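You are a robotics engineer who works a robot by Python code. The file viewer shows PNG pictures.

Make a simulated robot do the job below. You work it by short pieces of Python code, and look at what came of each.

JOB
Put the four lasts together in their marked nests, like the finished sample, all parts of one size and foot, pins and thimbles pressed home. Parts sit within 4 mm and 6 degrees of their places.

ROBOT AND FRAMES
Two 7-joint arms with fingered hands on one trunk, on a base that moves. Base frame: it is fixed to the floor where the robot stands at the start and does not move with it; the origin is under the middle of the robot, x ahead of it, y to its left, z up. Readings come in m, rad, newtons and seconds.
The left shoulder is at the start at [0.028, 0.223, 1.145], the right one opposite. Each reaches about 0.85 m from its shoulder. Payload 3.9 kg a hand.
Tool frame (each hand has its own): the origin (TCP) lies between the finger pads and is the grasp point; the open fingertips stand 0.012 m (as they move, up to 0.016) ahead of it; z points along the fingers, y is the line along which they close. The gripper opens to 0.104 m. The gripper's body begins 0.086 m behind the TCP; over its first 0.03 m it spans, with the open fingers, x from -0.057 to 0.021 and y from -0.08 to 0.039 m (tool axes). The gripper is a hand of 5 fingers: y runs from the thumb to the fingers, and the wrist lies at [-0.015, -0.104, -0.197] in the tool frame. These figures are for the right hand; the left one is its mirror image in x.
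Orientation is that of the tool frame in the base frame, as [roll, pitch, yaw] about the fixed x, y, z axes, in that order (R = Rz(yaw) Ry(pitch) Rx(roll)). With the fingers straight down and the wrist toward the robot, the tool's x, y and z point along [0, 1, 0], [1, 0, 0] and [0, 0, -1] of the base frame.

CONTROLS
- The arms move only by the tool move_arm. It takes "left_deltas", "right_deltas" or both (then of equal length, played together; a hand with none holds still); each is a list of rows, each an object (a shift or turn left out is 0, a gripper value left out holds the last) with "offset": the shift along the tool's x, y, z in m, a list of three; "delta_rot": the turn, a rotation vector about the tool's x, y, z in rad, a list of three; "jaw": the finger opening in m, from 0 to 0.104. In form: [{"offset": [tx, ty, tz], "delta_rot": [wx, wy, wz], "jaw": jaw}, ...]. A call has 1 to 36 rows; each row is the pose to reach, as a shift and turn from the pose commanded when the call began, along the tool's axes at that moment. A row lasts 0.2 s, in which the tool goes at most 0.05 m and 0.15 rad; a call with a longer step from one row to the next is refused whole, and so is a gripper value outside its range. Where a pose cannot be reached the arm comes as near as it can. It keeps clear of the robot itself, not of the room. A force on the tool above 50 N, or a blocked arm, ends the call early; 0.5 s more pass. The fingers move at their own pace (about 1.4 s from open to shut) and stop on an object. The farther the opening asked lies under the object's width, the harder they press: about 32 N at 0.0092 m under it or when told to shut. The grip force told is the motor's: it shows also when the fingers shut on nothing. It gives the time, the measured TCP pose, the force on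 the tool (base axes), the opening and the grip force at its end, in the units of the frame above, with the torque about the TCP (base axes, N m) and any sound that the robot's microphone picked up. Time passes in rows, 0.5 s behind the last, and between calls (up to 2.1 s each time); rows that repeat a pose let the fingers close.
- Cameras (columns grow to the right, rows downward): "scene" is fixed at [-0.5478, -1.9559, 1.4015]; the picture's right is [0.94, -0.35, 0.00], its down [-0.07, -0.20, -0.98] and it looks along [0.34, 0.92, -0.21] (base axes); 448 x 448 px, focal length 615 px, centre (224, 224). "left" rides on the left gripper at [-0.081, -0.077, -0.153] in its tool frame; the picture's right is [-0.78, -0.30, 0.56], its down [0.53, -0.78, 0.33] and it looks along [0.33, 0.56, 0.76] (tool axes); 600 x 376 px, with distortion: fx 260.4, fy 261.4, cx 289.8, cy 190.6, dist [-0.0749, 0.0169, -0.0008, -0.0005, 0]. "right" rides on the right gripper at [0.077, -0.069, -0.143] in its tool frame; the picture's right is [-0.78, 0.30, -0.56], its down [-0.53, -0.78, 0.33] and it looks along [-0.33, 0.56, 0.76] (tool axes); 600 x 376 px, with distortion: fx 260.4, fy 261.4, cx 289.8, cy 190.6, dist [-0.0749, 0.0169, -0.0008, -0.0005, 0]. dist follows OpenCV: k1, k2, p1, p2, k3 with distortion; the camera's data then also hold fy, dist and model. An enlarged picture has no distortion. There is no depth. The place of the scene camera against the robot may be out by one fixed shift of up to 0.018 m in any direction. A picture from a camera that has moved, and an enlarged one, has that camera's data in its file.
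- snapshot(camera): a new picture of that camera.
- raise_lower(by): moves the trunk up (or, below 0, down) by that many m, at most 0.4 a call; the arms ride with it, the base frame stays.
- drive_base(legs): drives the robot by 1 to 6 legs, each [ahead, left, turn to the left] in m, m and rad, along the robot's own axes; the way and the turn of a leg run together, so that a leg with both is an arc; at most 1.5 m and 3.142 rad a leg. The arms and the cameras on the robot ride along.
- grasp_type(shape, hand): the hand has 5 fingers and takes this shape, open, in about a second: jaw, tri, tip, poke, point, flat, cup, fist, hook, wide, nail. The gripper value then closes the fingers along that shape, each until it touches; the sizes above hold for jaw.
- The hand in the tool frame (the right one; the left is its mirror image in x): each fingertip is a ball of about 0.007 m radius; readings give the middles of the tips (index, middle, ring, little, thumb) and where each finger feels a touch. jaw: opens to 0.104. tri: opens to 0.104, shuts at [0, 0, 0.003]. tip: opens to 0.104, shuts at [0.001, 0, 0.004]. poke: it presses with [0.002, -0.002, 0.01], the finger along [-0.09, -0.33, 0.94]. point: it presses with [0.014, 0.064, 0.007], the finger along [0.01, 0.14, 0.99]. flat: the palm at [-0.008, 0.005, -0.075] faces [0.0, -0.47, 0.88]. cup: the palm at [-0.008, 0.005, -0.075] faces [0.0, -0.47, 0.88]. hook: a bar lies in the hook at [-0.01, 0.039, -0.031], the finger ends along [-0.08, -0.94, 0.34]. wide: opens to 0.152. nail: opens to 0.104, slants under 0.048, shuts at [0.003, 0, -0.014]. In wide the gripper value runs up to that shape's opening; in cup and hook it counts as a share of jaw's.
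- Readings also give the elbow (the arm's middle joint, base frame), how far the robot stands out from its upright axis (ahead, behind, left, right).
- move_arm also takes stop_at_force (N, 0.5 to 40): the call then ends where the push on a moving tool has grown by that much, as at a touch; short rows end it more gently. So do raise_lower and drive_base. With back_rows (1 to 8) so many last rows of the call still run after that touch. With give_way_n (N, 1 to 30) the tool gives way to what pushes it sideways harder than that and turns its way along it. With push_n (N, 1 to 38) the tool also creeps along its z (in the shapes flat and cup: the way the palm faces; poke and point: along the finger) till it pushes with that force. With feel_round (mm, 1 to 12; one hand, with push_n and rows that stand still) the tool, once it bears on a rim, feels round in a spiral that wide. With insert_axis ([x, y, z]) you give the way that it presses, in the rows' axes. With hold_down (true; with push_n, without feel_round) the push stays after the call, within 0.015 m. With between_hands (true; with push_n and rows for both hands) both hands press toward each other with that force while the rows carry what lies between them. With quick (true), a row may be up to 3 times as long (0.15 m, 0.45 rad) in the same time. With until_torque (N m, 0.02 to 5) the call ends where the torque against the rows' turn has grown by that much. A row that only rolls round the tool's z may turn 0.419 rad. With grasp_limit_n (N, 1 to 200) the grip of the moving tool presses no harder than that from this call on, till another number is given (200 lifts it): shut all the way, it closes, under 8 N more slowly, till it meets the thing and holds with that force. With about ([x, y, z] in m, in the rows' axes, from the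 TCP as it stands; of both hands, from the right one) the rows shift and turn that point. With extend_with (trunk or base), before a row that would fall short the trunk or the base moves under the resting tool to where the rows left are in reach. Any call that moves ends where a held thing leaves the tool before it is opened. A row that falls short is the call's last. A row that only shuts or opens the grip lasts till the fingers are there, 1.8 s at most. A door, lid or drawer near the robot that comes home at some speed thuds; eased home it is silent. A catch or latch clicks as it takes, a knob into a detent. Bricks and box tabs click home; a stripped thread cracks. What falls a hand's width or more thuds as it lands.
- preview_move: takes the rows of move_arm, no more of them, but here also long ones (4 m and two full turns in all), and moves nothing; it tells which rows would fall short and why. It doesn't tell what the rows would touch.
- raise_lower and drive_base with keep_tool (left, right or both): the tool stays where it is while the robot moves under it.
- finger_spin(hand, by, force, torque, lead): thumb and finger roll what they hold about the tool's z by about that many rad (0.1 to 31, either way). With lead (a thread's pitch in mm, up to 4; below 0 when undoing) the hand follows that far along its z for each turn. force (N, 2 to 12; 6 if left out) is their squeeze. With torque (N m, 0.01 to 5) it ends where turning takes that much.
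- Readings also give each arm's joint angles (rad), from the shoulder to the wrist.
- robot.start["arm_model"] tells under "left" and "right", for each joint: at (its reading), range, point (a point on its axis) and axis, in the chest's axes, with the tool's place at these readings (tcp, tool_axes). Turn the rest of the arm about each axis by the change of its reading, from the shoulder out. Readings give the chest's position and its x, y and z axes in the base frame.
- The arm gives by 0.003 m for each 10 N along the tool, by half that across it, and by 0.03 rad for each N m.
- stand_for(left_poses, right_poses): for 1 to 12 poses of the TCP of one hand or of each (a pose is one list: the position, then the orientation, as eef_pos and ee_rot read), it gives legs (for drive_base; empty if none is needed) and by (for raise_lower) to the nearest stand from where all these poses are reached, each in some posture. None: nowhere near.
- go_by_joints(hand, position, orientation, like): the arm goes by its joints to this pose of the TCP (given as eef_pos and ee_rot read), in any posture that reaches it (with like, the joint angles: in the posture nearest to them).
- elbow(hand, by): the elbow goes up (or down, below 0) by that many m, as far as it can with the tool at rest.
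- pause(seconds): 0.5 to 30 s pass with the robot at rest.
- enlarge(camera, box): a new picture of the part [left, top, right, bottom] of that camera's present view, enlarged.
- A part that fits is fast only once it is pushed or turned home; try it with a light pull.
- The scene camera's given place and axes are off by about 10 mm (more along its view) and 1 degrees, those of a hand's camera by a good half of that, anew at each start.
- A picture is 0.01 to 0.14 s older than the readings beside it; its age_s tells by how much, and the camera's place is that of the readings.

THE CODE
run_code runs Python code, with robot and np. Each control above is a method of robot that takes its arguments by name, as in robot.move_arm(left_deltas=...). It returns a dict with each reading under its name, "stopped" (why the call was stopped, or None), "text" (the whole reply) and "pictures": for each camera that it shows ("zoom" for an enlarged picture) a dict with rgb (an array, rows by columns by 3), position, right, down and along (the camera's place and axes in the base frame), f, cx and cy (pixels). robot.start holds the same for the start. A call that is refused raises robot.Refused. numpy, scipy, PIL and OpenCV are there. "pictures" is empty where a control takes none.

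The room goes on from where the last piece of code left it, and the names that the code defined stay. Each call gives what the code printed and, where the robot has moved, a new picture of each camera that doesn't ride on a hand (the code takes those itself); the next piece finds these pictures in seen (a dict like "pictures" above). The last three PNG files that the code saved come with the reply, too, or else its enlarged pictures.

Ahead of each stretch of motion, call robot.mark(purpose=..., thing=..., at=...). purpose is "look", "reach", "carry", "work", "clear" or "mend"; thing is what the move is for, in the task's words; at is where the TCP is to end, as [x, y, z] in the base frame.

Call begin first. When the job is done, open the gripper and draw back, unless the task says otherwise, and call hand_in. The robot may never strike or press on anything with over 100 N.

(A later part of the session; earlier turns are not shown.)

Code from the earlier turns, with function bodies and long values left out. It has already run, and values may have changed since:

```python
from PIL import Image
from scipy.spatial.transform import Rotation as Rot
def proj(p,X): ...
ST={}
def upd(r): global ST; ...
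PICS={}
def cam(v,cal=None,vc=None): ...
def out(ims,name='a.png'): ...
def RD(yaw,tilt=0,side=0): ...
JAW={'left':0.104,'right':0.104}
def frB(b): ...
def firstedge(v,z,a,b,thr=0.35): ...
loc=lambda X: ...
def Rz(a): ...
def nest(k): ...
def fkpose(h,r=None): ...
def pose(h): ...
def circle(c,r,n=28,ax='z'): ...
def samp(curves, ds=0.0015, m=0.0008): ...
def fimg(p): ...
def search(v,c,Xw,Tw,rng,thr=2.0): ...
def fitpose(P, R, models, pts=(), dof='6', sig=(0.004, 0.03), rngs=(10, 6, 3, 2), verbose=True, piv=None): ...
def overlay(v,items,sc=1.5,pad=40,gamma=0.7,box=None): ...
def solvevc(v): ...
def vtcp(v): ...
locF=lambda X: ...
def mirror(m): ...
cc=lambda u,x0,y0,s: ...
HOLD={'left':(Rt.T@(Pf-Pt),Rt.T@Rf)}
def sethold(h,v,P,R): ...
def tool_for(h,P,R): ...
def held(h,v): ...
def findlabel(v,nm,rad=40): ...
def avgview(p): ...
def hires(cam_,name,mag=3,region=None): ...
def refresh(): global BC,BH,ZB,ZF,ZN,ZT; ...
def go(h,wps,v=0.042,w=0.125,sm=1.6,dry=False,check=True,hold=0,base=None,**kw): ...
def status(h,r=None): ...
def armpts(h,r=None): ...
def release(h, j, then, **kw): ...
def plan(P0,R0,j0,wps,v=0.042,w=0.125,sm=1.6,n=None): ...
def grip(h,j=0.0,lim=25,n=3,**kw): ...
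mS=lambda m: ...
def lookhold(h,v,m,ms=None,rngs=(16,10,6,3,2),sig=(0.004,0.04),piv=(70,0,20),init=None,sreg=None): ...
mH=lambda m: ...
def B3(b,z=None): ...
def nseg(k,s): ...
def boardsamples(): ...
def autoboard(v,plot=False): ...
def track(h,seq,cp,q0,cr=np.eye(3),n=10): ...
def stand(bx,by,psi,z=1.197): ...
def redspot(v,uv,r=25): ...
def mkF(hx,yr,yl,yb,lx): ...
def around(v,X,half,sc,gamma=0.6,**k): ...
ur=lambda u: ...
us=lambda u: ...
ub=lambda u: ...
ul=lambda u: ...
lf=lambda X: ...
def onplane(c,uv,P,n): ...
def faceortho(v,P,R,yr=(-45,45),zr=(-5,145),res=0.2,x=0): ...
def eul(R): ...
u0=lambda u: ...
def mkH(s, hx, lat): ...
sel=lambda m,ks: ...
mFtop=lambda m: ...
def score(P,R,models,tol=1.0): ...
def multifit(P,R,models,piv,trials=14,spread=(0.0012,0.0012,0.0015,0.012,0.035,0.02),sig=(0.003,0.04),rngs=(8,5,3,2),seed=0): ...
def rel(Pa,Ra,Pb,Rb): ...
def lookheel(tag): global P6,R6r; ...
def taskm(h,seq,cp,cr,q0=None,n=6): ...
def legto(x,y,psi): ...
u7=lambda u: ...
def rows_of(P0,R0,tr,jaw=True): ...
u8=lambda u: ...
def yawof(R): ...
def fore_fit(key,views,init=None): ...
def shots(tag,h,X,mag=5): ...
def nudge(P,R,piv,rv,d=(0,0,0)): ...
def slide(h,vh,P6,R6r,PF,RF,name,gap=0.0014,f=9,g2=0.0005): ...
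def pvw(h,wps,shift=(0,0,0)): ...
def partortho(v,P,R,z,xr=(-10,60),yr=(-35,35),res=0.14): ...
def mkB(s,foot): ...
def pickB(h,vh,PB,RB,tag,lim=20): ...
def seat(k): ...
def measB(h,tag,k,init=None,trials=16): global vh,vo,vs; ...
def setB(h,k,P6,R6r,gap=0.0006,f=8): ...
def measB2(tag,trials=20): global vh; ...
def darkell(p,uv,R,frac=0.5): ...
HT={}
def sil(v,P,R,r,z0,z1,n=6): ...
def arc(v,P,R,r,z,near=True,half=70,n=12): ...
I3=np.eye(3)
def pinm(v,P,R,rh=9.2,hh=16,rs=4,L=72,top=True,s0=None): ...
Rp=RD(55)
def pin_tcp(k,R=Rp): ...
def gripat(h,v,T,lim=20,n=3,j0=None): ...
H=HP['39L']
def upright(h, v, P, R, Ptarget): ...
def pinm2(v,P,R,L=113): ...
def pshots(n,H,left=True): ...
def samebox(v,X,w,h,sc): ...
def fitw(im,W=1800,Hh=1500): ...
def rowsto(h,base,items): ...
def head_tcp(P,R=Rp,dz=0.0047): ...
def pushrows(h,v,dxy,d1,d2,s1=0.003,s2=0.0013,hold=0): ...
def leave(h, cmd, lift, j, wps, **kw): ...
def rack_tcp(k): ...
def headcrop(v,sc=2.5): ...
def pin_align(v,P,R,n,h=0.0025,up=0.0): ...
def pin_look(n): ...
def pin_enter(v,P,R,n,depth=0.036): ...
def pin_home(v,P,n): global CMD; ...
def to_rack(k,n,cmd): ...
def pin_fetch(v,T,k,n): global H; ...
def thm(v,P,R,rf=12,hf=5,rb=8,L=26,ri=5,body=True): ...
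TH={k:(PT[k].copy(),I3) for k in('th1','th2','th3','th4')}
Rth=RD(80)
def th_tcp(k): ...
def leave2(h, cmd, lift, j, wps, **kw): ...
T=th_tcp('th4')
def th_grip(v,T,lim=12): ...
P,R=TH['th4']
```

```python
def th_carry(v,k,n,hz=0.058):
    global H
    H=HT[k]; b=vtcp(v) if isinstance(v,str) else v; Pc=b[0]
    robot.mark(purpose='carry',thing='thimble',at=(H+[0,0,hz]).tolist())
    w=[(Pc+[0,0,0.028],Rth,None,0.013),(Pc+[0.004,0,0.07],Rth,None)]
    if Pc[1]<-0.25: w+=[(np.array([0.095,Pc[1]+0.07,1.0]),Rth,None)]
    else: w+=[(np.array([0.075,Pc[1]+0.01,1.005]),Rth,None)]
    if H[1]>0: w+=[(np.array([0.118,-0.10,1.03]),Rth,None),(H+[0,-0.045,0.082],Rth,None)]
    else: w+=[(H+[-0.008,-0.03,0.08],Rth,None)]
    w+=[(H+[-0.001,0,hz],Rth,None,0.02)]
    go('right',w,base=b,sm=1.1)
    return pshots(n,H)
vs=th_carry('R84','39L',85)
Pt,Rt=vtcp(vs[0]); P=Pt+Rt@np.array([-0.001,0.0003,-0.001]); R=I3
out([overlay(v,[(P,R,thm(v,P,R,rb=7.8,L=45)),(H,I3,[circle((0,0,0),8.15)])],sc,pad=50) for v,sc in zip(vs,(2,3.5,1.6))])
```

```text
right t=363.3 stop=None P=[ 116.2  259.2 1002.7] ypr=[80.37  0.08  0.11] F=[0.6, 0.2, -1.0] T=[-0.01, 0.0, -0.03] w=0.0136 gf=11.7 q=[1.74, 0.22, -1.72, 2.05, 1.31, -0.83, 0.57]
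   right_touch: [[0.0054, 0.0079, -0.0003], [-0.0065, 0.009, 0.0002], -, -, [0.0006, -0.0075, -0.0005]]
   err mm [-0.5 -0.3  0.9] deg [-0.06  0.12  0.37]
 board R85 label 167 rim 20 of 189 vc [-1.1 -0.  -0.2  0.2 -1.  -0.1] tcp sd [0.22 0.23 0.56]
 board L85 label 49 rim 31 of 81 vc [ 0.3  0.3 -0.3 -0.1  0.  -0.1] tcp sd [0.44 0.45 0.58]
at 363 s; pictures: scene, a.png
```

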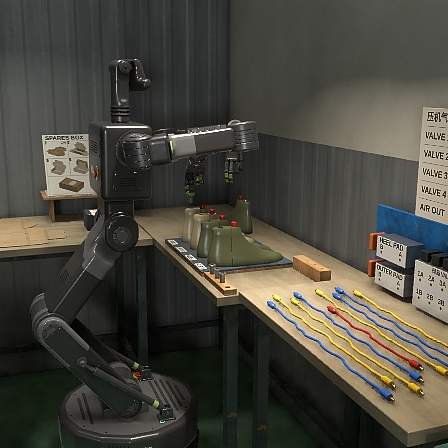

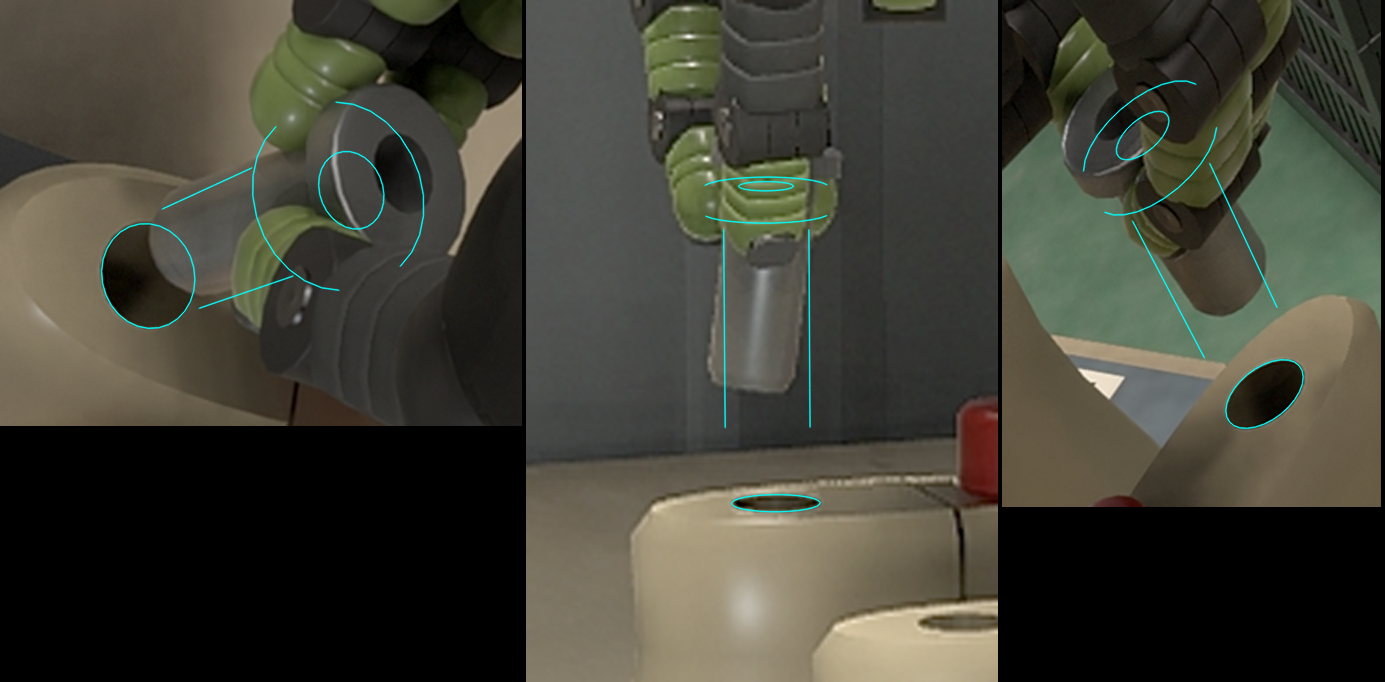

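```python
LT=0.045
def thm2(v,P,R,s0=21,L=42,bottom=True):
    if v[0]=='R':
        m=[circle((0,0,0),5),arc(v,P,R,11.6,-0.3,False,50),arc(v,P,R,11.8,-4.8,True,35)]+sil(v,P,R,7.8,-26,-L)
    else: m=sil(v,P,R,7.8,-s0,-L,8)
    if bottom: m+=[arc(v,P,R,6.6,-LT*1000,True,50,8)] if v[0]!='R' else [arc(v,P,R,7.7,-LT*1000+2.3,True,60,8)]
    return m
P=Pt+np.array([0.0018,0.001,0.0078]); R=Rot.from_rotvec(np.radians([0,5,0])).as_matrix()
P,R=fitpose(P,R,{v:thm2(v,P,R) for v in vs},sig=(0.003,0.003,0.002,0.05,0.05,1e-5),rngs=(12,8,5,3,2))
print('tip',(P+R@[0,0,-LT]-H)*1000,'top',(P-H)*1000); sethold('right',vs[0],P,R); print(ST['right_fingertips'])
out([overlay(v,[(P,R,thm2(v,P,R)),(H,I3,[circle((0,0,0),8.15)])],sc,pad=pd) for v,sc,pd in zip(vs,(2.3,4.5,2.2),(30,40,50))])
```

```text
pose [ 118.6  260.4 1010.8] rpy [-2.34  7.8  -0.26] sd [0.17 0.16 0.21] [0.41 0.39 0.  ]
   R85 0:28/28(-0.3) 1:11/11(0.2) 2:6/11(-0.5) 3:4/10(1.0) 4:7/10(-0.6) 5:2/7(-1.5)
   S85 0:10/10(0.6) 1:10/10(-0.3) 2:7/7(0.0)
   L85 0:8/10(0.1) 1:10/10(-0.3) 2:7/7(-0.0)
tip [-5.2675 -0.9607 22.3662] top [ 0.8447  0.8517 66.9123]
 hold [-3.2  2.  -8.5]
[[0.0082, 0.0103, 0.0038], [-0.0088, 0.0125, 0.003], [-0.0249, -0.0039, -0.0654], [-0.0371, -0.0063, -0.0699], [0.001, -0.0112, 0.0028]]
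at 363 s; pictures: a.png
```

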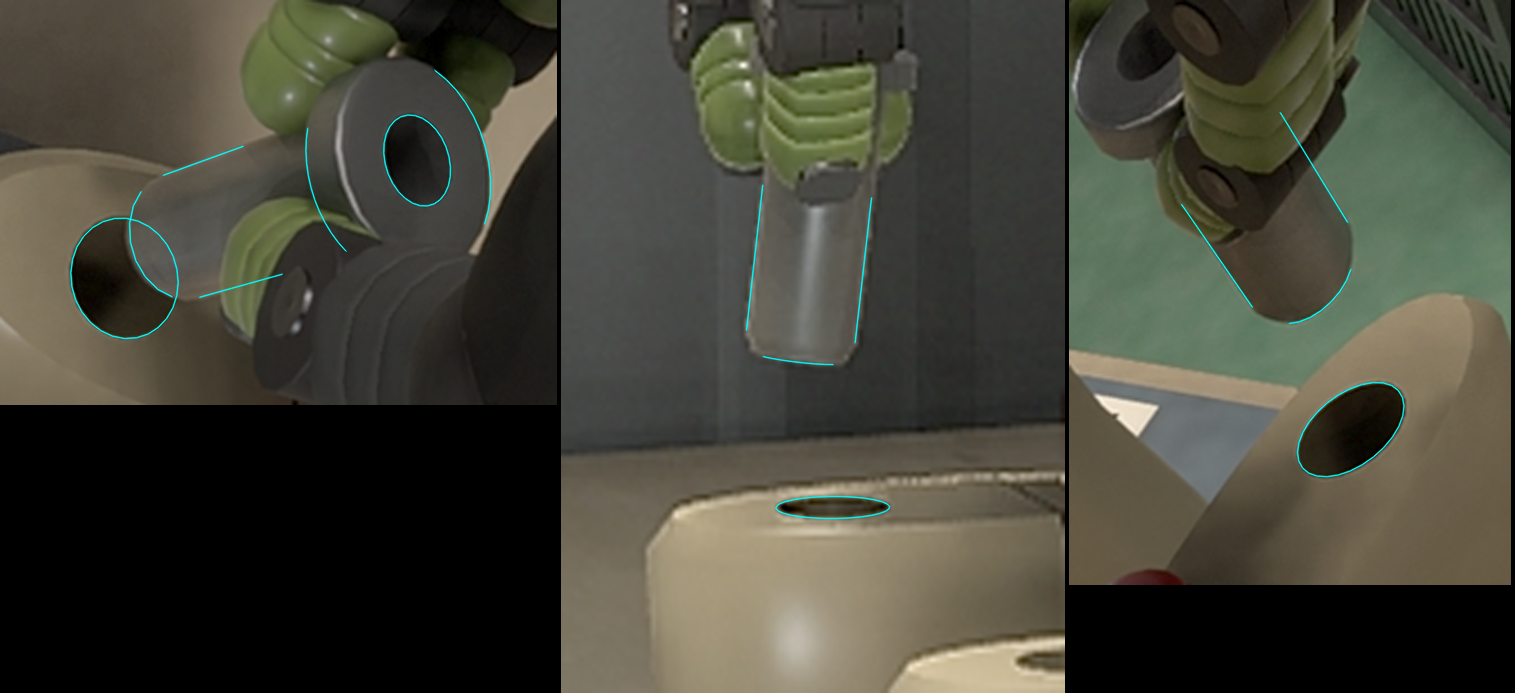

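```python
def thm2(v,P,R,s0=21,L=42,bottom=True,rb=7.95):
    if v[0]=='R':
        m=[circle((0,0,0),5),arc(v,P,R,11.6,-0.3,False,50),arc(v,P,R,11.8,-4.8,True,35)]+(sil(v,P,R,rb,-26,-L) if L>30 else [])
    else: m=sil(v,P,R,rb,-s0,-L,8)
    if bottom: m+=[arc(v,P,R,6.6,-LT*1000,True,50,8)] if v[0]!='R' else [arc(v,P,R,7.8,-LT*1000+2.0,True,60,8)]
    return m
def th_fit(vs,P,R,sig=(0.0015,0.0015,0.001,0.03,0.03,1e-5),rngs=(8,5,3,2),**kw):
    P,R=fitpose(P,R,{v:thm2(v,P,R,**kw) for v in vs},sig=sig,rngs=rngs)
    print('tip',(P+R@[0,0,-LT]-H)*1000,'top',(P-H)*1000); sethold('right',vs[0],P,R); print('axis in tool',np.degrees(HOLD['right'][1][:2,2]))
    out([overlay(v,[(P,R,thm2(v,P,R,**kw)),(H,I3,[circle((0,0,0),8.15)])],sc,pad=pd) for v,sc,pd in zip(vs,(2.3,4.5,2.2),(30,40,50))])
    return P,R
def th_align(v,P,R,n,h=0.003):
    T,Rt=upright('right',v,P,R,H+[0,0,LT+h])
    robot.mark(purpose='carry',thing='thimble',at=T.tolist())
    go('right',[(T,Rt,None,0.007)],base=v,sm=0.7,w=0.06)
    vs=pshots(n,H); P,R=held('right',vs[0]); P,R=th_fit(vs,P,R); return vs,P,R
vs,P,R=th_align(vs[0],P,R,86)
```

```text
right t=364.5 stop=None P=[114.7 259.2 983.9] ypr=[80.69 -3.57 -7.11] F=[0.3, -0.6, -0.8] T=[0.0, 0.01, -0.01] w=0.0130 gf=7.9 q=[1.68, 0.22, -1.76, 2.14, 0.99, -0.86, 0.73]
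   right_touch: [[0.005, 0.0081, 0.0002], [-0.0077, 0.0093, 0.001], -, -, [-0.0005, -0.0072, -0.0018]]
   err mm [-0.7  0.8  1. ] deg [0.09 0.03 0.09]
 board R86 label 154 rim 32 of 188 vc [-0.5  0.1  0.1  0.2 -0.3 -0. ] tcp sd [0.21 0.21 0.5 ]
 board L86 label 49 rim 33 of 84 vc [ 0.3  0.2 -0.3  0.   0.  -0.2] tcp sd [0.44 0.45 0.58]
 pose [117.2 260.1 992.5] rpy [-0.48 -0.48 -0.01] sd [0.2  0.16 0.18] [0.34 0.35 0.  ]
   R86 0:28/28(-0.2) 1:10/11(0.2) 2:7/11(-0.5) 3:4/10(0.1) 4:10/10(-0.6) 5:7/7(-0.1)
   S86 0:10/10(0.4) 1:10/10(-0.1) 2:4/7(0.2)
   L86 0:9/10(-0.6) 1:9/10(-0.1) 2:5/7(0.1)
tip [-0.2381  0.1741  3.6734] top [-0.6144  0.5476 48.6703]
 hold [-3.7  1.9 -8.6]
axis in tool [-6.5097  3.9709]
at 365 s; pictures: scene, a.png
```

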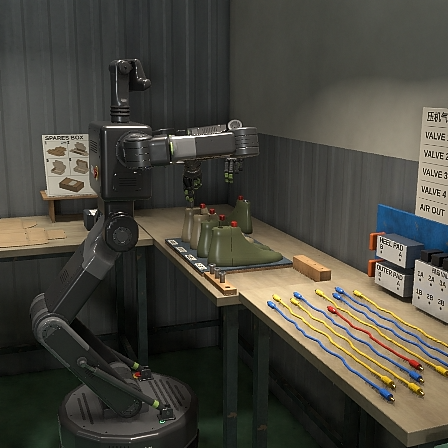

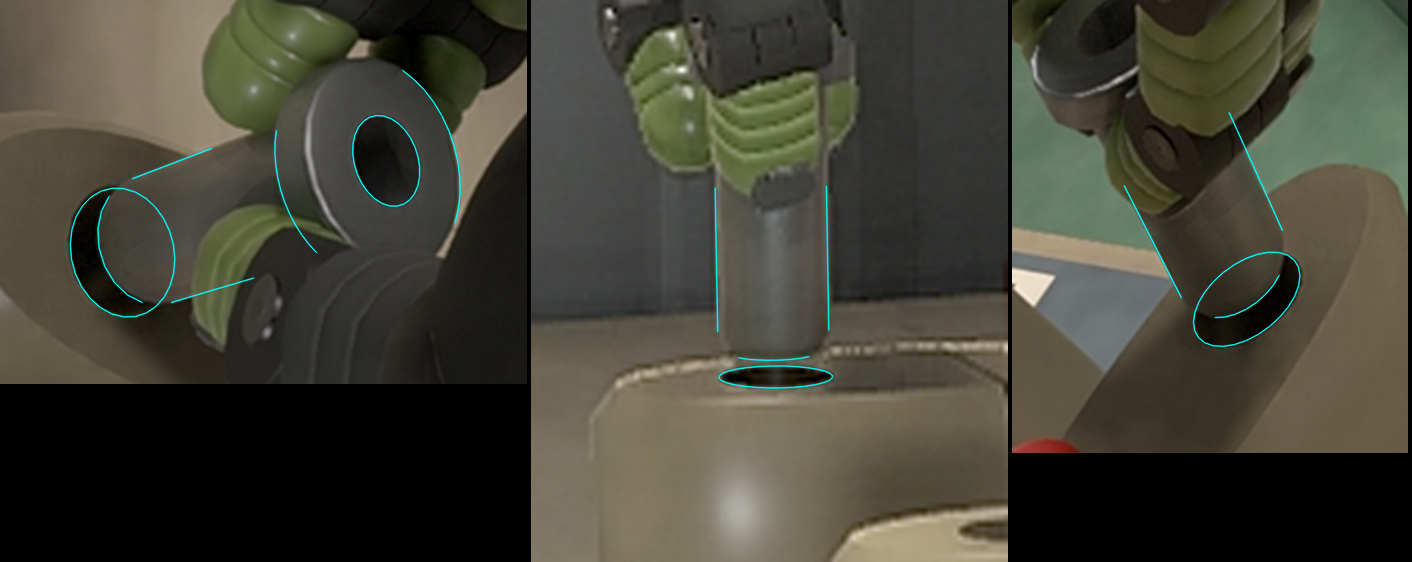

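```python
def th_enter(v,P,R,n,depth=0.020,F=5):
    global CMD
    b=vtcp(v); T,Rt=upright('right',v,P,R,H+[0,0,LT]); z0=b[0][2]-T[2]
    robot.mark(purpose='work',thing='thimble',at=(T-[0,0,depth]).tolist())
    pre=[0.0015] if z0<0.006 else [(z0+0.004)/2,0.004,0.0015]
    it=[(T+[0,0,z],Rt,0.0) for z in pre]+[(T-[0,0,d],Rt,0.0) for d in np.r_[0.001,np.linspace(0.0035,depth,int(depth/0.003))]]
    rows=rowsto('right',b,it)
    for x in rows: x.pop('jaw')
    r=upd(robot.move_arm(right_deltas=rows,stop_at_force=F)); status('right',r); print(r['right_fingertips'])
    vs=pshots(n,H); P,R=held('right',vs[0]); print('top',(P-H)*1000,'depth',(LT-(P[2]-H[2]))*1000)
    Lv=(P[2]-H[2])*1000-1
    out([overlay(v,[(P,R,thm2(v,P,R,s0=6,L=Lv,bottom=False)),(H,I3,[circle((0,0,0),8.15)])],sc,pad=pd) for v,sc,pd in zip(vs,(2,4.5,2),(60,45,80))])
    return vs,P,R
vs,P,R=th_enter(vs[0],P,R,87)
```

```text
right t=366.6 stop=None P=[116.6 258.5 960.9] ypr=[80.65 -4.19 -6.6 ] F=[-0.4, 0.6, -0.2] T=[-0.02, 0.01, -0.02] w=0.0114 gf=8.6 q=[1.64, 0.22, -1.8, 2.13, 0.92, -0.83, 0.75]
   right_touch: [[0.0045, 0.0065, 0.0015], [-0.0068, 0.0097, 0.0008], -, -, [-0.0015, -0.0071, -0.0011]]
[[0.0085, 0.01, 0.0042], [-0.0088, 0.0125, 0.003], [-0.0249, -0.0039, -0.0654], [-0.0371, -0.0063, -0.0699], [0.0004, -0.0121, 0.0013]]
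 board R87 label 150 rim 32 of 185 vc [-0.6  0.2 -0.6  0.3 -0.7 -0.5] tcp sd [0.19 0.19 0.47]
 board L87 label 50 rim 33 of 83 vc [ 0.3  0.3 -0.3 -0.1  0.  -0.1] tcp sd [0.44 0.45 0.57]
top [ 0.9356 -0.83   25.9943] depth 19.00569208078713
at 367 s; pictures: scene, a.png
```

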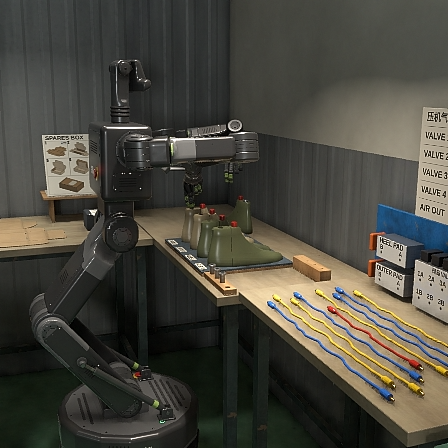

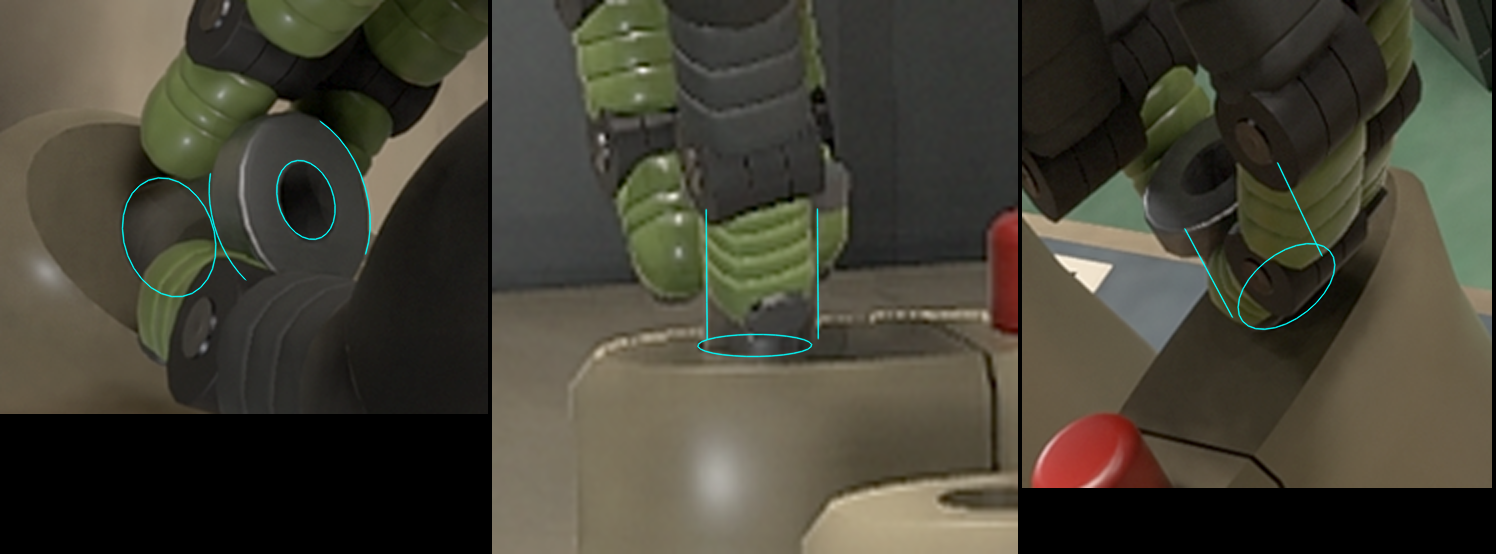

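```python
def th_leave(v,P,k,n,extra=0.003):
    b=vtcp(v); Hh=H.copy(); P1=b[0]+np.r_[(Hh-P)[:2]*0.8,-extra]; T=th_tcp(k)
    robot.mark(purpose='reach',thing='thimble',at=T.tolist())
    w=[(P1+[0,0,0.04],b[1],0.036,0.02)]
    if Hh[1]>0: w+=[(np.array([0.12,Hh[1]-0.09,1.015]),Rth,0.036)]+([(np.array([0.118,-0.10,1.01]),Rth,0.036)] if Hh[1]>0.1 else [])
    w+=[(np.array([0.085,min(-0.18,T[1]+0.04),0.975]),Rth,0.036),(T+[0.002,-0.001,0.06],Rth,0.036),(T+[0,-0.0015,0.018],Rth,0.036,0.02)]
    tr=plan(P1,b[1],0.036,w,sm=1.0)
    rows=rowsto('right',b,[(P1,b[1],0.0),(P1,b[1],0.0),(P1,b[1],0.036)]+list(tr))
    pv=robot.preview_move(right_deltas=rows)
    if 'every row is in reach' not in pv['text']: print(pv['text']); raise Exception('preview failed')
    r=upd(robot.move_arm(right_deltas=rows)); JAW['right']=0.036; status('right',r)
    vr,s,l='R%d'%n,'S%d'%n,'L%d'%n
    hires('right',vr); autoboard(vr); hires('scene',s,6,[178,195,252,302]); hires('left',l,4,[100,0,400,160]); autoboard(l)
    print((vtcp(vr)[0]-T)*1000)
    P,R=TH[k]
    out([overlay(vr,[(P,R,thm(vr,P,R,rb=7.9))],1.5,pad=120),overlay(l,[(Hh,I3,[circle((0,0,0),8.15)])],1.5,pad=150),fitw(PICS[s]['rgb'],700,900)])
    return vr,T
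v,T=th_leave(vs[0],P,'th3',88)
```

```text
right t=372.7 stop=None P=[  46.7 -278.3  867.7] ypr=[79.8   0.07  0.05] F=[0.6, -0.8, 0.5] T=[0.0, 0.01, -0.03] w=0.0384 gf=0.0 q=[1.69, 1.87, -2.11, 1.98, 2.06, -1.05, -1.56]
 board R88 label 283 rim 16 of 300 vc [-0.8 -0.3 -0.5  0.8  0.1  0.8] tcp sd [0.26 0.48 0.47]
 board L88 label 48 rim 12 of 60 vc [ 0.8 -0.3 -0.5  0.3  1.1  0.1] tcp sd [0.45 0.55 0.59]
[-3.825  -1.9735 18.7439]
at 373 s; pictures: scene, a.png
```

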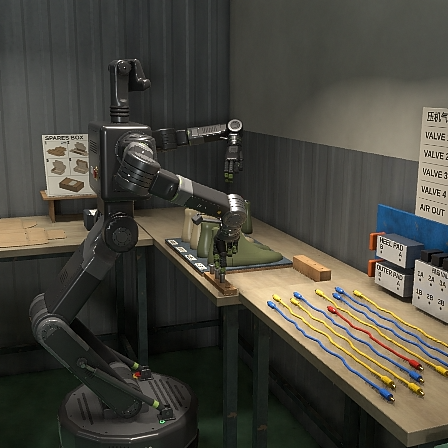

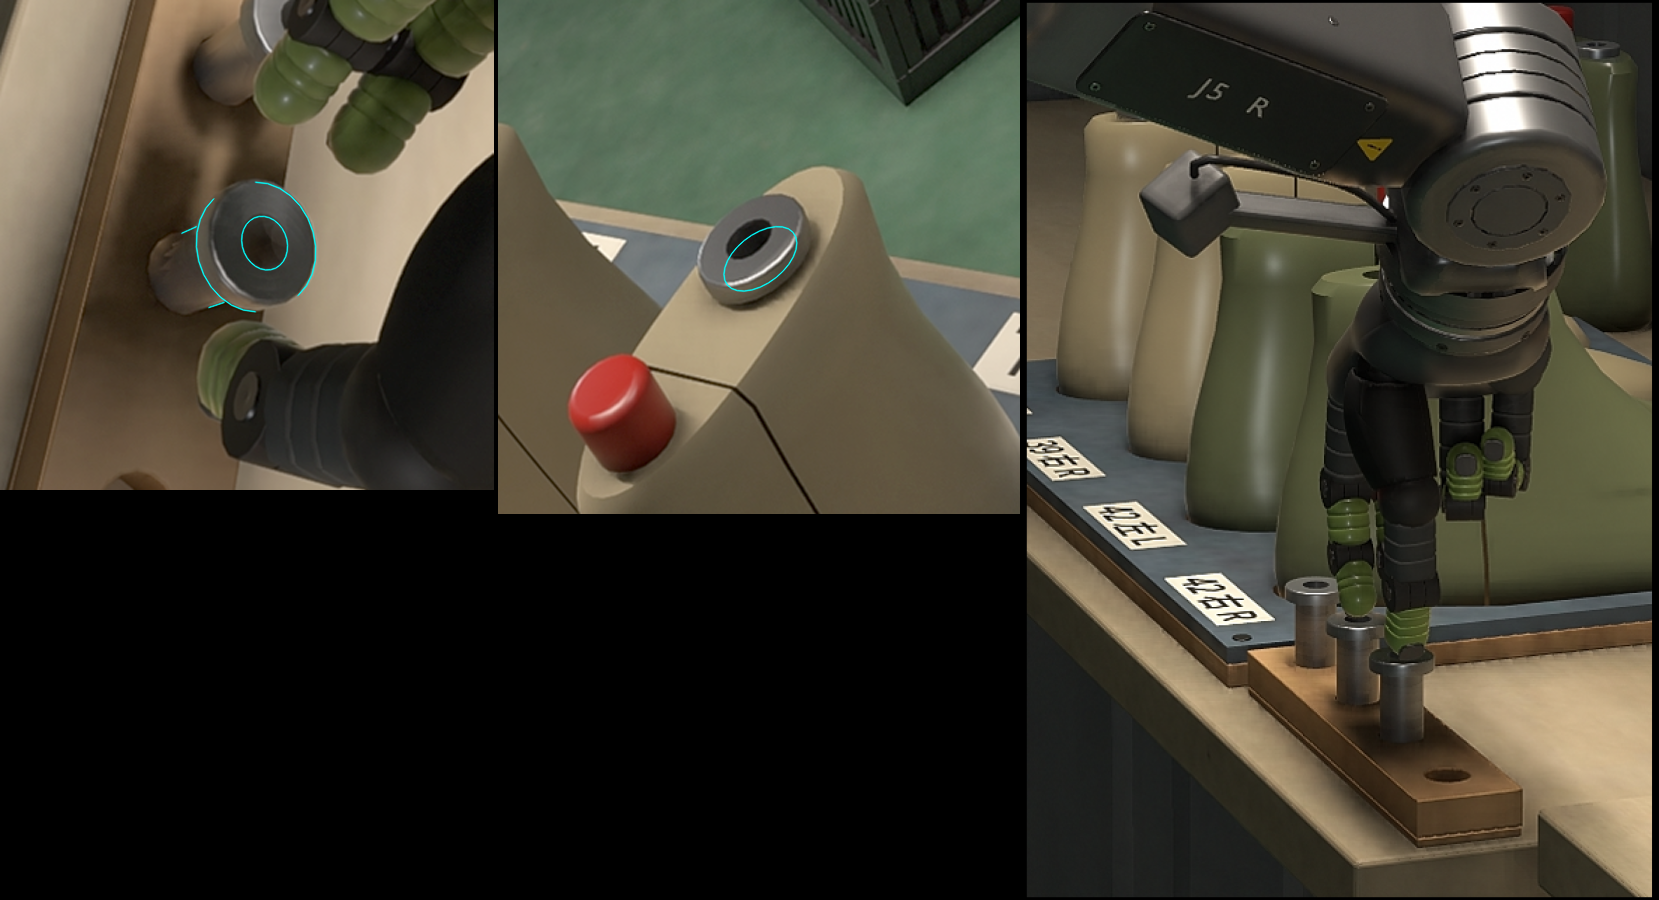

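```python
def th_down(v,T,n):
    b=vtcp(v)
    rows=rowsto('right',b,[(T+[0,-0.0012,0.011],Rth,0.036),(T+[0,-0.001,0.004],Rth,0.036),(T+[0,-0.0008,0.0007],Rth,0.036)])
    r=upd(robot.move_arm(right_deltas=rows)); status('right',r)
    vr='R%d'%n; hires('right',vr); autoboard(vr); print((vtcp(vr)[0]-T)*1000); return vr
def seat(k,vs,z0=0.007,plot=True):
    P=HT[k]+[0,0,z0]
    P,R=fitpose(P,I3,{v:thm(v,P,I3,body=False) for v in vs},sig=(0.001,0.001,0.002,0.005,0.005,1e-5),rngs=(6,4,3,2),verbose=False)
    print(k,'thimble top - hole',((P-HT[k])*1000).round(2)); return P
P1=seat('39L',['L88'])
v=th_down(v,T,89)
r=gripat('right',v,T+[0,0,-0.0003],lim=11,n=3)
hires('right','R90'); autoboard('R90'); hires('scene','S90',6,[195,250,245,297]); print((vtcp('R90')[0]-T)*1000)
P,R=TH['th3']
out([overlay('R90',[(P,R,thm('R90',P,R,rb=7.8))],2.2,pad=100),overlay('S90',[(P,R,thm('S90',P,R,rb=7.8))],4,pad=45),overlay('L88',[(P1,I3,thm('L88',P1,I3,body=False))],3,pad=30)])
```

```text
39L thimble top - hole [0.38 0.16 6.08]
right t=374.2 stop=None P=[  51.8 -276.5  850.5] ypr=[79.83  0.06  0.02] F=[0.3, -0.6, 0.0] T=[0.02, 0.02, -0.01] w=0.0384 gf=0.0 q=[1.68, 1.82, -2.17, 1.95, 2.08, -0.99, -1.59]
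 board R89 label 257 rim 17 of 274 vc [-0.6 -0.4 -0.   0.1  0.3  1. ] tcp sd [0.25 0.5  0.46]
[1.6592 0.0153 1.3955]
corr [ 1.6 -0.3  1.7]
right t=376.3 stop=None P=[  48.9 -276.6  848.4] ypr=[79.74  0.09  0.05] F=[0.1, 0.5, 0.7] T=[0.02, 0.01, -0.01] w=0.0177 gf=6.8 q=[1.67, 1.83, -2.17, 1.95, 2.08, -0.98, -1.59]
   right_mean force: [0.08, 0.45, 0.29] | right_touch: [[0.0051, 0.0071, 0.0044], [-0.0078, 0.0075, 0.0041], -, -, [-0.0017, -0.0132, 0.0018]]
   tips [[9.4, 11.3, 3.8], [-8.0, 13.7, 4.2], [-24.8, -7.2, -58.4], [-35.7, -8.8, -64.0], [-0.2, -18.7, 1.9]]
 board R90 label 258 rim 17 of 275 vc [ 0.1 -0.6 -0.3  0.9  0.4  0.1] tcp sd [0.26 0.51 0.45]
[-0.8288  0.2616 -0.0484]
at 376 s; pictures: scene, a.png
```

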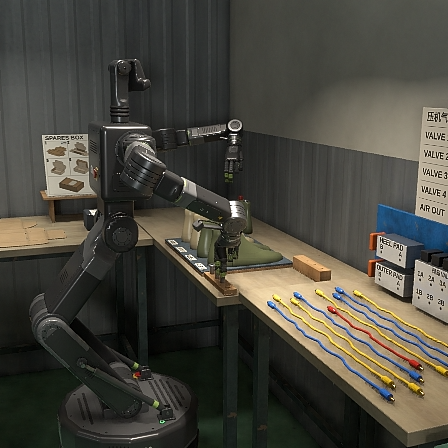

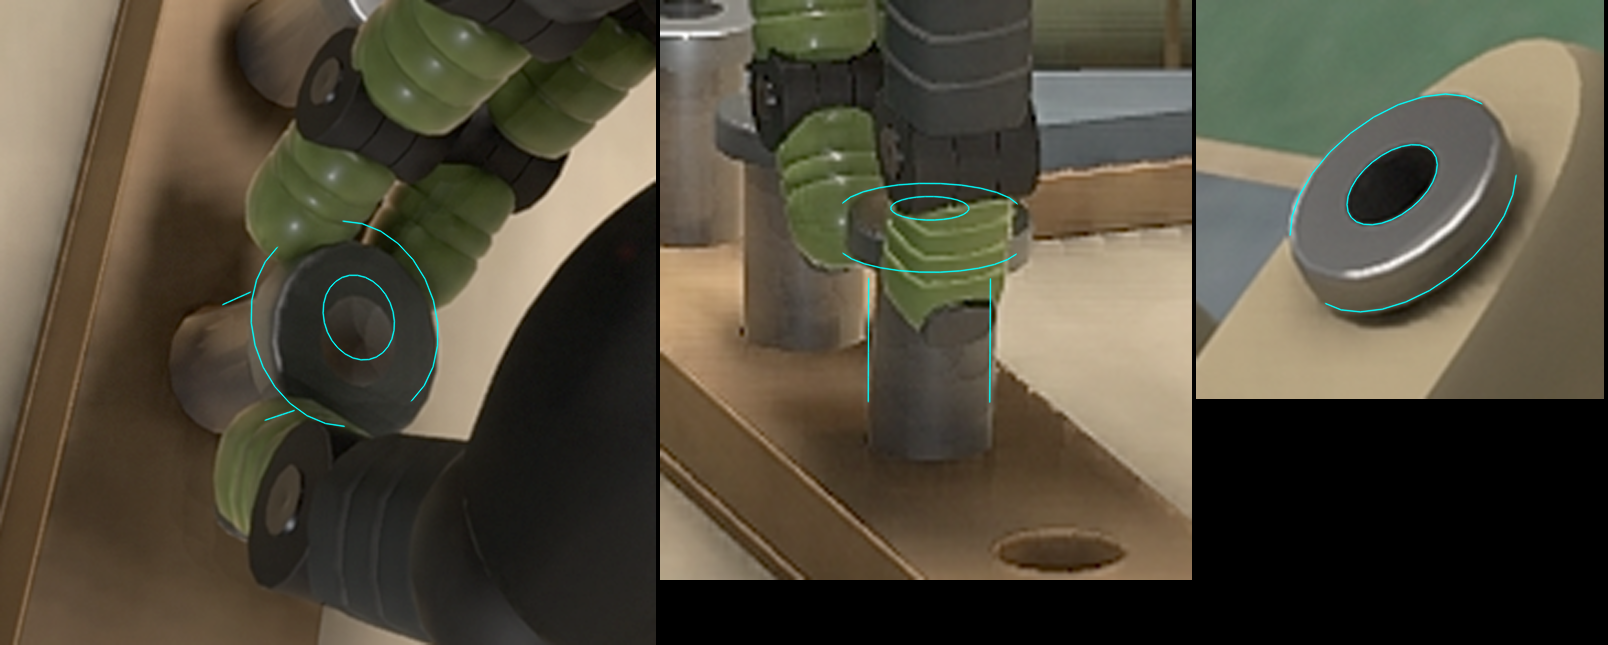

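```python
b=vtcp('R90')
robot.mark(purpose='carry',thing='thimble',at=(HT['39R']+[0,0,0.058]).tolist())
r=upd(robot.move_arm(right_deltas=rowsto('right',b,[(b[0]+[0,0.0007,0.004],b[1],0.0),(b[0]+[0,0.0015,0.009],b[1],0.0),(b[0]+[0,0.0015,0.009],b[1],0.0)]))); status('right',r); print(r['right_fingertips'])
hires('right','R91'); autoboard('R91'); hires('scene','S91',6,[195,250,245,297])
P,R=TH['th3']; P=P+[0,0,0.009]
P,R=fitpose(P,R,{'R91':thm2('R91',P,R,L=20,bottom=False),'S91':sil('S91',P,R,7.9,-16,-36)},sig=(0.002,0.002,0.002,0.05,0.05,1e-5),rngs=(12,8,5,3,2)); sethold('right','R91',P,R)
out([overlay('R91',[(P,R,thm('R91',P,R,rb=7.8))],2.2,pad=100),overlay('S91',[(P,R,thm('S91',P,R,rb=7.8))],4,pad=45)])
```

```text
right t=377.4 stop=None P=[  50.2 -274.6  856.6] ypr=[79.84  0.02  0.06] F=[-0.2, -1.2, -0.4] T=[-0.03, 0.01, 0.01] w=0.0151 gf=8.0 q=[1.67, 1.84, -2.14, 1.96, 2.07, -1.0, -1.57]
   right_touch: [[0.005, 0.0063, 0.0036], [-0.0084, 0.0076, 0.0041], -, -, [-0.0014, -0.013, 0.0031]]
[[0.0082, 0.0095, 0.0043], [-0.009, 0.0129, 0.0039], [-0.0248, -0.0053, -0.0655], [-0.036, -0.0076, -0.0703], [-0.0002, -0.0191, 0.003]]
 board R91 label 271 rim 17 of 288 vc [-0.7 -0.2  0.  -0.2  0.   0.6] tcp sd [0.25 0.49 0.46]
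 pose [  51.  -278.4  856.8] rpy [2.01 1.08 0.01] sd [0.55 0.44 0.96] [1.91 0.77 0.  ]
   R91 0:26/28(-0.5) 1:10/11(0.6) 2:5/11(0.0)
   S91 0:10/10(-0.2) 1:10/10(0.2)
 hold [-2.1 -3.6 -0.5]
at 377 s; pictures: scene, a.png
```

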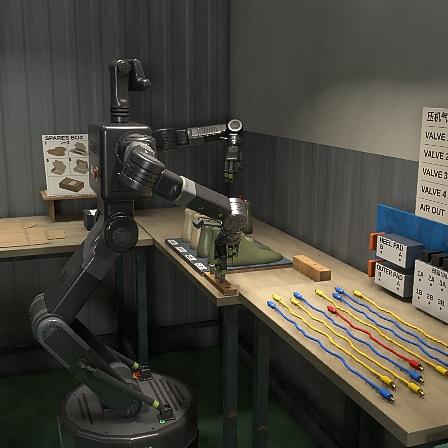

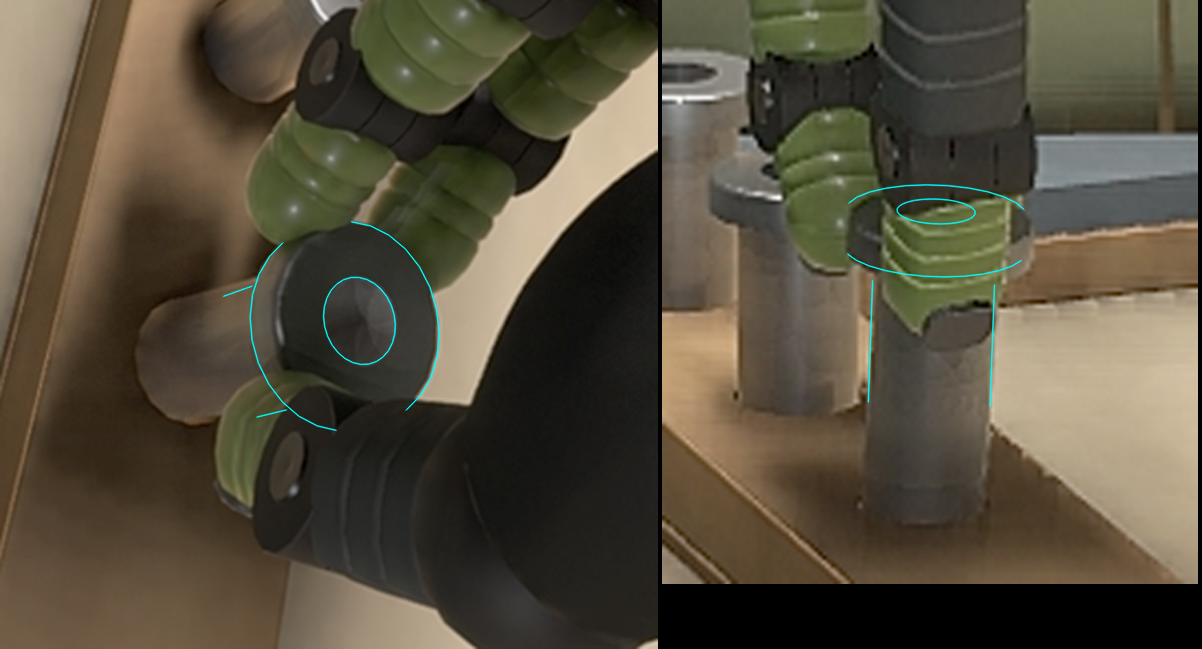

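```python
def th_hover(vs):
    Pt,Rt=vtcp(vs[0]); res=[]
    for off,rv in(((-0.002,-0.002,-0.0005),(0,0,0)),((-0.003,0.002,-0.0085),(-2,6,0))):
        P=Pt+Rt@np.array(off); R=Rot.from_rotvec(np.radians(rv)).as_matrix()
        for it in range(2): P,R=fitpose(P,R,{v:thm2(v,P,R,s0=16 if off[2]>-0.004 else 21) for v in vs},sig=(0.003,0.003,0.002,0.06,0.06,1e-5),rngs=(12,8,5,3,2) if it==0 else (5,3,2),verbose=False)
        sc=0
        for v in vs:
            X,Tn,W,ID=samp(thm2(v,P,R)); q,nn,ok=search(v,cam(v),P+X@R.T,Tn@R.T,2); e=((proj(cam(v),P+X@R.T)-q)*nn).sum(1); sc+=(ok&(np.abs(e)<1)).mean()
        res.append((sc,P,R))
    print([round(x[0],2) for x in res]); sc,P,R=max(res,key=lambda x:x[0])
    return th_fit(vs,P,R,rngs=(3,2))
vs=th_carry('R91','39R',92,hz=0.055)
P,R=th_hover(vs)
```

```text
right t=381.5 stop=None P=[117.2 145.6 998.8] ypr=[80.2   0.08 -0.16] F=[0.5, -0.6, -0.1] T=[-0.02, 0.02, 0.01] w=0.0161 gf=7.5 q=[1.8, 0.59, -1.81, 2.29, 1.38, -0.76, 0.4]
   right_touch: [[0.0059, 0.0047, 0.0039], [-0.0077, 0.0085, 0.0042], -, -, [-0.0007, -0.013, 0.0025]]
   err mm [ 0.7 -0.  -0. ] deg [-0.11 -0.15  0.2 ]
 board R92 label 257 rim 42 of 305 vc [-1.  -0.9 -0.2  0.9 -1.  -0.2] tcp sd [0.21 0.22 0.37]
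 board L92 label 49 rim 31 of 80 vc [-0.2  0.4  0.2 -0.9 -0.5 -0.5] tcp sd [0.44 0.45 0.57]
[np.float64(2.84), np.float64(1.95)]
 pose [118.5 143.2 997.7] rpy [2.96 1.65 0.04] sd [0.15 0.14 0.17] [0.29 0.29 0.  ]
   R92 0:28/28(-0.3) 1:8/11(0.1) 2:7/11(-0.5) 3:5/10(0.2) 4:10/10(-0.0) 5:7/7(0.0)
   S92 0:10/10(-0.0) 1:10/10(0.2) 2:7/7(-0.1)
   L92 0:10/10(-0.1) 1:10/10(0.4) 2:7/7(-0.1)
tip [-0.3968 -0.126   8.9405] top [ 0.8998 -2.4524 53.8616]
 hold [-3.2 -2.6  0.9]
axis in tool [-2.238  -2.7312]
at 382 s; pictures: scene, a.png
```

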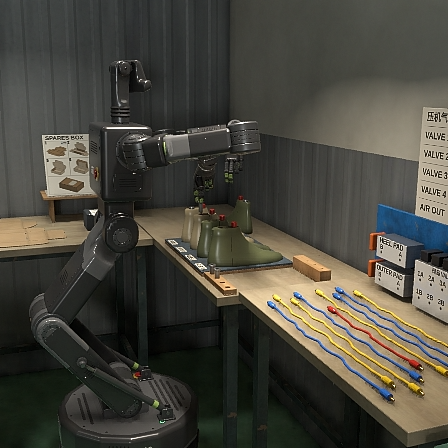

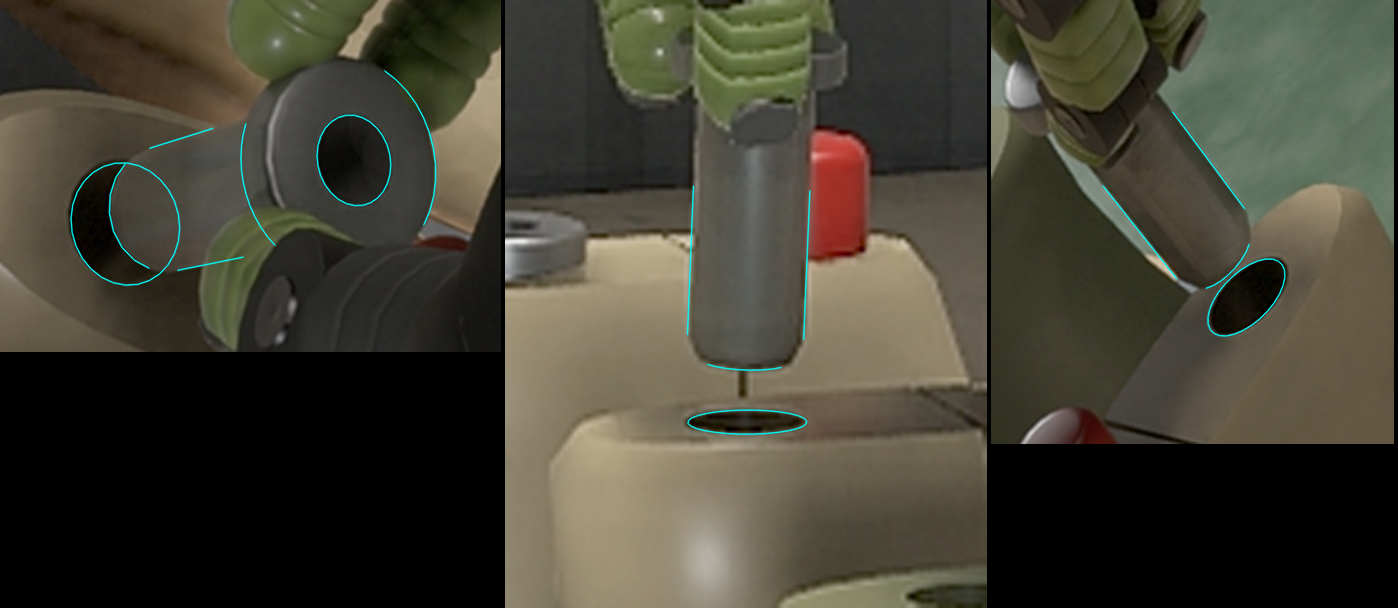

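```python
vs,P,R=th_enter(vs[0],P,R,93,depth=0.031)
```

```text
right t=385.2 stop=None P=[115.4 149.7 959.9] ypr=[80.22  2.83 -2.05] F=[0.0, 0.5, -0.2] T=[0.02, -0.02, -0.02] w=0.0164 gf=7.1 q=[1.72, 0.53, -1.86, 2.28, 1.2, -0.79, 0.49]
   right_touch: [[0.0063, 0.0046, 0.0035], [-0.0081, 0.0089, 0.0041], -, -, [-0.0009, -0.0129, 0.0021]]
[[0.0093, 0.0099, 0.0029], [-0.009, 0.0129, 0.0039], [-0.0255, -0.0037, -0.0651], [-0.0369, -0.0066, -0.0708], [-0.0003, -0.0192, 0.0022]]
 board R93 label 255 rim 42 of 303 vc [-1.1  0.1  0.1 -0.9 -0.4  0.6] tcp sd [0.17 0.18 0.33]
 board L93 label 49 rim 33 of 82 vc [-0.2  0.4  0.2 -0.8 -0.5 -0.5] tcp sd [0.44 0.44 0.57]
top [-0.3018  0.5546 14.6029] depth 30.397100484734388
at 385 s; pictures: scene, a.png
```

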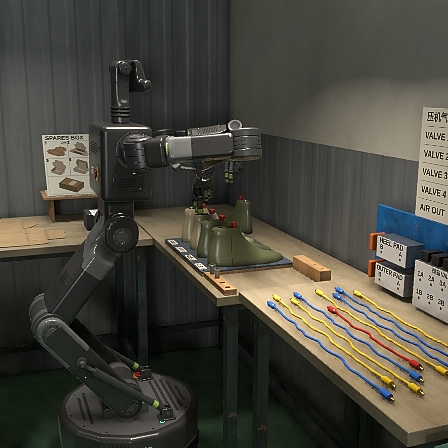

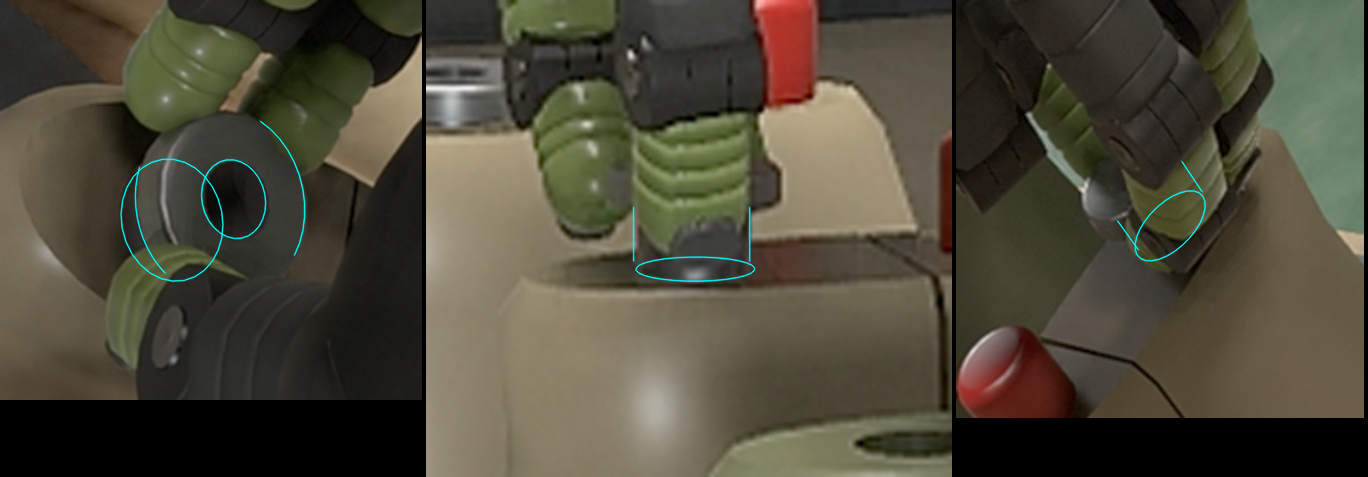

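```python
v,T=th_leave(vs[0],P,'th2',94,extra=0.002)
P2=seat('39R',['L94'])
```

```text
right t=390.8 stop=None P=[  50.  -229.6  865.3] ypr=[79.95 -0.33 -0.23] F=[0.2, 0.6, 0.9] T=[0.03, -0.01, 0.02] w=0.0378 gf=0.1 q=[1.68, 1.83, -2.15, 2.1, 1.99, -0.93, -1.42]
 board R94 label 323 rim 21 of 344 vc [-0.5  0.4 -0.4  0.8  0.1 -0.6] tcp sd [0.23 0.42 0.45]
 board L94 label 48 rim 12 of 60 vc [ 0.4 -0.1 -0.3  0.2  0.3  0.2] tcp sd [0.45 0.55 0.6 ]
[ 0.0847 -1.688  16.2825]
39R thimble top - hole [0.01 0.16 6.36]
at 391 s; pictures: scene, a.png
```

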